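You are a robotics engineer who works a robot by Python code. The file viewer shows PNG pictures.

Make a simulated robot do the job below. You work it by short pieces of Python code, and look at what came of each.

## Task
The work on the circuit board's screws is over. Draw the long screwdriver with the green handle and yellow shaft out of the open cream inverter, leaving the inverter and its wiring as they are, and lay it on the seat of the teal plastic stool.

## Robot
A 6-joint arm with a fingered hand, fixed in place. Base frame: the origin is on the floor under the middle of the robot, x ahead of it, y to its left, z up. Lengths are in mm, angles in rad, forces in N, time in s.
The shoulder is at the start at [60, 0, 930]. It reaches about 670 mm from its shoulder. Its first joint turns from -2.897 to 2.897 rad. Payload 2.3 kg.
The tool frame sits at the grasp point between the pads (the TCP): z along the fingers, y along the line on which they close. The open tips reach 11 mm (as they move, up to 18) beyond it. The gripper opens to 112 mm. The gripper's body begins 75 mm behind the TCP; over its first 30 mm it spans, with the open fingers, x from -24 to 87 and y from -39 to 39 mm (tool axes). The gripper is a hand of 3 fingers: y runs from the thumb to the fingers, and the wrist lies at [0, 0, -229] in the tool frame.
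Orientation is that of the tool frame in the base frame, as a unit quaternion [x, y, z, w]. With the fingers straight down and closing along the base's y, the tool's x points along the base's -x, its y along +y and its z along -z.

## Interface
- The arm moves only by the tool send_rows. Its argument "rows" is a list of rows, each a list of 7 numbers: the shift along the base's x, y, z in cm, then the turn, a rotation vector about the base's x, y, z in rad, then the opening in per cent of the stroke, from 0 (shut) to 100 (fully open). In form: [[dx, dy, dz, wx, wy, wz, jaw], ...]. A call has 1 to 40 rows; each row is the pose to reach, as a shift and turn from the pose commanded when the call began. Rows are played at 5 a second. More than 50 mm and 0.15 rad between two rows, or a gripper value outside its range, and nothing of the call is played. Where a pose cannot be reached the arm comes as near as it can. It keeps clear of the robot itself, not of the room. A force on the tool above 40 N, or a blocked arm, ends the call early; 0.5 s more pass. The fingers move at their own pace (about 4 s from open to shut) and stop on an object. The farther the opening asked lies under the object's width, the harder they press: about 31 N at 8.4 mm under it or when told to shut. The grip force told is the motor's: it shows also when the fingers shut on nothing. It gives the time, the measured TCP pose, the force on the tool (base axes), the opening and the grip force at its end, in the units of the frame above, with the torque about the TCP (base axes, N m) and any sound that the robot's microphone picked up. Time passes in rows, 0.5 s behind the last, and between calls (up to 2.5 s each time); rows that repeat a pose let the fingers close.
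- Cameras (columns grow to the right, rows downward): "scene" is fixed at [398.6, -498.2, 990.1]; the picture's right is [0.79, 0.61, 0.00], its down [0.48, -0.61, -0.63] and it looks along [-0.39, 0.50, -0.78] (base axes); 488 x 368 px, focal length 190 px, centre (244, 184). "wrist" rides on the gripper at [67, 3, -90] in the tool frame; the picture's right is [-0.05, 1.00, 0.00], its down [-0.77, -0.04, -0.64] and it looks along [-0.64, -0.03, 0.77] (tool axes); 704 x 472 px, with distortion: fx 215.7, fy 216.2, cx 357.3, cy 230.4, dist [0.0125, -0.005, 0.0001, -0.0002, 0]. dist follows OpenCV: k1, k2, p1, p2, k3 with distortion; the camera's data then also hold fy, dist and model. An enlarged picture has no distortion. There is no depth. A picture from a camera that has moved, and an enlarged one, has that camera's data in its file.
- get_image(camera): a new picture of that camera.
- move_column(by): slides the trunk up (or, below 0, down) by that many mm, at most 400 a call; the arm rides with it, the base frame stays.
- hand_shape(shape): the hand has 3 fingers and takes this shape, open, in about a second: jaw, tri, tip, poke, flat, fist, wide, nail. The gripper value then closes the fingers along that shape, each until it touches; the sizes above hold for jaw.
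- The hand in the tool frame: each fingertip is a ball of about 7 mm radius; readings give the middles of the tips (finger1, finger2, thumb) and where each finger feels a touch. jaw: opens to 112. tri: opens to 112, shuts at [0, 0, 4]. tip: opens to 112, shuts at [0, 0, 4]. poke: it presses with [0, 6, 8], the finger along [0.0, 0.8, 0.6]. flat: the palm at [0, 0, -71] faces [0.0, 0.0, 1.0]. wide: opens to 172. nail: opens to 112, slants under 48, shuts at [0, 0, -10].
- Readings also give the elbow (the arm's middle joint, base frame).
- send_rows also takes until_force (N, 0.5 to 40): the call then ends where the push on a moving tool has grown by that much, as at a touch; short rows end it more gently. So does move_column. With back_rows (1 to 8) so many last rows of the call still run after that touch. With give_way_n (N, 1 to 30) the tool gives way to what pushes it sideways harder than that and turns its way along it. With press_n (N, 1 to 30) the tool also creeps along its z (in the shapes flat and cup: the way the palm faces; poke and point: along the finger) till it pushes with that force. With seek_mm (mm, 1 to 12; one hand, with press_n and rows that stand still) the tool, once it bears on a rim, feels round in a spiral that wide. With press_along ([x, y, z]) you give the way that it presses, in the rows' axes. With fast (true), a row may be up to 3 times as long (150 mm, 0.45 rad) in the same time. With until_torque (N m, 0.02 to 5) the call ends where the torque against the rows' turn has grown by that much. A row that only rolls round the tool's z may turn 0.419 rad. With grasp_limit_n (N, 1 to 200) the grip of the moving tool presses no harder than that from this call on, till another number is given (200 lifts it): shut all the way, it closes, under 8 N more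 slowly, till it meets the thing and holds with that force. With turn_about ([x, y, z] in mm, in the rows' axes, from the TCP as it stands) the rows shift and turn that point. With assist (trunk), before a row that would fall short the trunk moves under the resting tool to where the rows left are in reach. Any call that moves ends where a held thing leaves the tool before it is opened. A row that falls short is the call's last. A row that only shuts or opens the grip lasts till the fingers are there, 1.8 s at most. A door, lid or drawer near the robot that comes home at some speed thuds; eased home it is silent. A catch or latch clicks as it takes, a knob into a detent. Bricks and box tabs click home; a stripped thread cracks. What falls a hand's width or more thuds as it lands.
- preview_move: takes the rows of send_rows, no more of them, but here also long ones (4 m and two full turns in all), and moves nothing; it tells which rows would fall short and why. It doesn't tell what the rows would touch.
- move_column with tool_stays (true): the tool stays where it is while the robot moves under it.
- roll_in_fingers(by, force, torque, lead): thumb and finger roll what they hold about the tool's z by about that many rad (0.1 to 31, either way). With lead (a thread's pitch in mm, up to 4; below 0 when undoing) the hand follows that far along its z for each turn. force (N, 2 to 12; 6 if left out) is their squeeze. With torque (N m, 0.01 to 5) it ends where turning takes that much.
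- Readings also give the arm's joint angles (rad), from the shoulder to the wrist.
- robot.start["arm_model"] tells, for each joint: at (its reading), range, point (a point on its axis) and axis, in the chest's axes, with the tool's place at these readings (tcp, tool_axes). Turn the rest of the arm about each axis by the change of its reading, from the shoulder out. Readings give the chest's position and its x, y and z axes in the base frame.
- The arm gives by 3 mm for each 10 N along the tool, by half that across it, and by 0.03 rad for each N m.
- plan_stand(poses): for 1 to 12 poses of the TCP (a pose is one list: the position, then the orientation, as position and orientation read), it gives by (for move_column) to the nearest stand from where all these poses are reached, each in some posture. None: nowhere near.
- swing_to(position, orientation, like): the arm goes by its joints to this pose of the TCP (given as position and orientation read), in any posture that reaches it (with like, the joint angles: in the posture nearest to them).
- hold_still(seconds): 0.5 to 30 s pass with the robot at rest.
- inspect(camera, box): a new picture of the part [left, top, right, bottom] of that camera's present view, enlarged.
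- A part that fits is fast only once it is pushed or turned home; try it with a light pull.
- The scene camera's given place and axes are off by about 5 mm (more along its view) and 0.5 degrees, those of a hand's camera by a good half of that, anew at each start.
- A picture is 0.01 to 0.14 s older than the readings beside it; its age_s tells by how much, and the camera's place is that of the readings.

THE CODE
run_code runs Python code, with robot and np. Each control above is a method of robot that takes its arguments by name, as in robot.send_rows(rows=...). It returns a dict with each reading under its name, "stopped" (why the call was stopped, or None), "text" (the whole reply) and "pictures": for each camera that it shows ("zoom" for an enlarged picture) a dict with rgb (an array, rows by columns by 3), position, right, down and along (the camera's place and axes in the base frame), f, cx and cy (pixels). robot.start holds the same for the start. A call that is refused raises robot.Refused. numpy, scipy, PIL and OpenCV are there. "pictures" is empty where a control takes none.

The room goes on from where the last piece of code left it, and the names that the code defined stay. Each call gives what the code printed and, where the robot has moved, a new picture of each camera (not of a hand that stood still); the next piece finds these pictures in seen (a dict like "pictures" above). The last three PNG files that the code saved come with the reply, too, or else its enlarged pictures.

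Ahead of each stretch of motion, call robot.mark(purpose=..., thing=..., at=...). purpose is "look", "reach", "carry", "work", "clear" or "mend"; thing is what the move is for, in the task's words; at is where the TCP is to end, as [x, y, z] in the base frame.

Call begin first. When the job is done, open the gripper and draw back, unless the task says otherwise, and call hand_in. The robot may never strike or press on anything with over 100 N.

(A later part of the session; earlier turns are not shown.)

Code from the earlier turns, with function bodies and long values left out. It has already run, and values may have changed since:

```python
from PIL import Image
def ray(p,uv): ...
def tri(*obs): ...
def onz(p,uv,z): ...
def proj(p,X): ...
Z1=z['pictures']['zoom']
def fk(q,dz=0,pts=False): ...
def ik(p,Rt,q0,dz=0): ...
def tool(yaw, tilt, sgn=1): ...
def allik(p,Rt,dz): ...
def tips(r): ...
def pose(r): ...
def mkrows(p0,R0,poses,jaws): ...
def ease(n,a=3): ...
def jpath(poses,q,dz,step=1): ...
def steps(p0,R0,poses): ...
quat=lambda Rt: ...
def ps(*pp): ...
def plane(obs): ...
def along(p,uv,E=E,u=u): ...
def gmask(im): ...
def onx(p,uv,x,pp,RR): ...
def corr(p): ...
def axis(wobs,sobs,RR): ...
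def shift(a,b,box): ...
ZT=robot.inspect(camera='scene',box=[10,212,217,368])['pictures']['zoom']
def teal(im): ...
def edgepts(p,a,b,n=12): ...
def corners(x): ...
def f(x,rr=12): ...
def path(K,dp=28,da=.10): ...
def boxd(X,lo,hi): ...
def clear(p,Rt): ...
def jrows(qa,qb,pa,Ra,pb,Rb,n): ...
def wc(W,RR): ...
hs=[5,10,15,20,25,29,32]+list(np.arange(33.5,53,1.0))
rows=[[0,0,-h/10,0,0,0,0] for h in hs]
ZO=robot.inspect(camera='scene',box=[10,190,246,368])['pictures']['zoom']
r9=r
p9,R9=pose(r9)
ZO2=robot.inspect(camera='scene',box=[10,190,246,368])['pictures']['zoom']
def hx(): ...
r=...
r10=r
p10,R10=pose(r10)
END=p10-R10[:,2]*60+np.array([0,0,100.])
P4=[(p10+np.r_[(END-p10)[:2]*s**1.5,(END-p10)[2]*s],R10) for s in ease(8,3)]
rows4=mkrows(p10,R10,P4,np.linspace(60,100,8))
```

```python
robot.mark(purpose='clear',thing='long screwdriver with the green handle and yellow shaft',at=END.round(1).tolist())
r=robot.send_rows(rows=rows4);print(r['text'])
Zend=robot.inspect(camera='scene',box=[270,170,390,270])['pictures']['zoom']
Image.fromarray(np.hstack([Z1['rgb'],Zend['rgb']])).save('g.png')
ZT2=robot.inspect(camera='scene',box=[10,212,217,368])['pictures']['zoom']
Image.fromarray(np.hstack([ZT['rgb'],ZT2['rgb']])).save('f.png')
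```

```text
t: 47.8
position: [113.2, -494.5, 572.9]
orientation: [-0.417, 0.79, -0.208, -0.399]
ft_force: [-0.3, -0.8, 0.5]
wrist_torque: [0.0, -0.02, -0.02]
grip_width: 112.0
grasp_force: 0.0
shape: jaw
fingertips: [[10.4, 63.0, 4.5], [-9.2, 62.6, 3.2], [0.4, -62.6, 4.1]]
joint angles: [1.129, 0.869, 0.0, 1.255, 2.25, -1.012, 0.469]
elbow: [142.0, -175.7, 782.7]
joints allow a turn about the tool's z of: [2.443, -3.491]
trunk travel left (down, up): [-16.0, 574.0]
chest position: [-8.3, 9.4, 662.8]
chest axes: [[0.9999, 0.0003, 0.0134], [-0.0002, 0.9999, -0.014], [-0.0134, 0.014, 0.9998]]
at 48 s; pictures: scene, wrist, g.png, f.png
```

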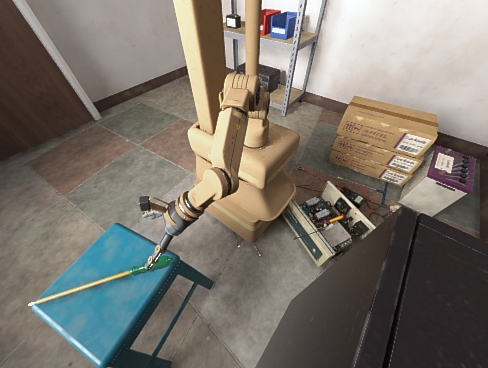

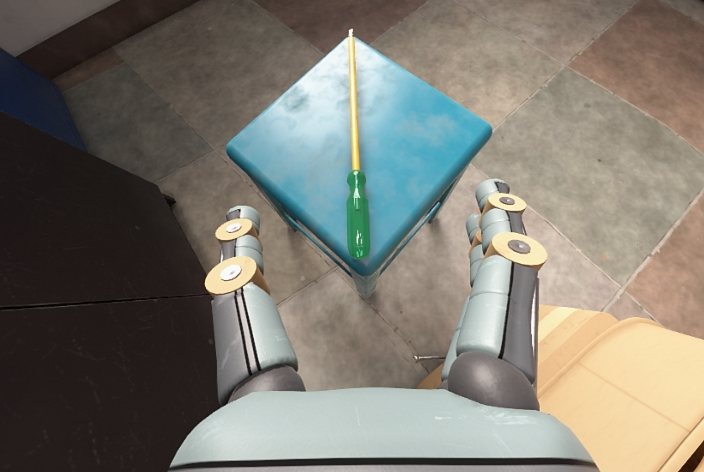

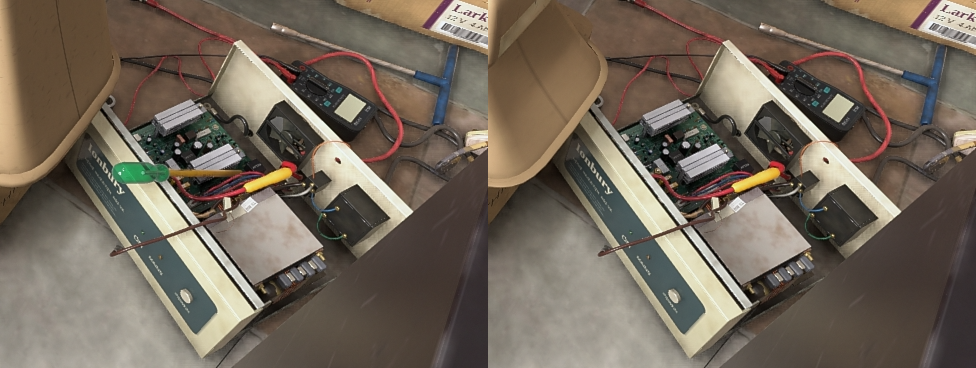

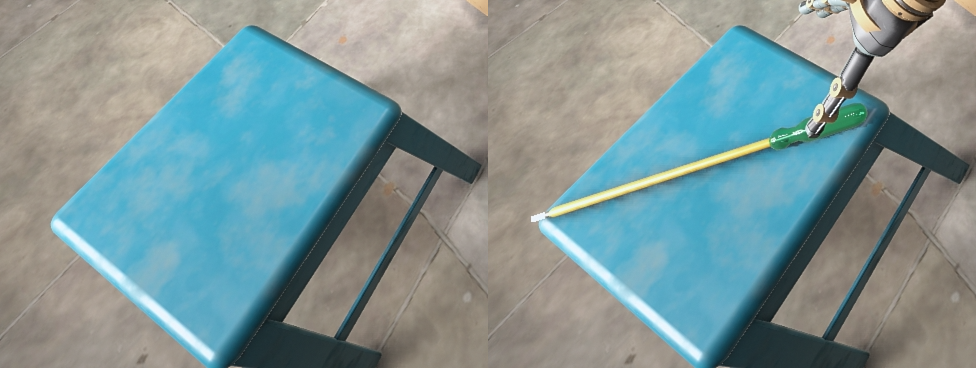

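Request:
hand_in()

```text
Handed in.
```

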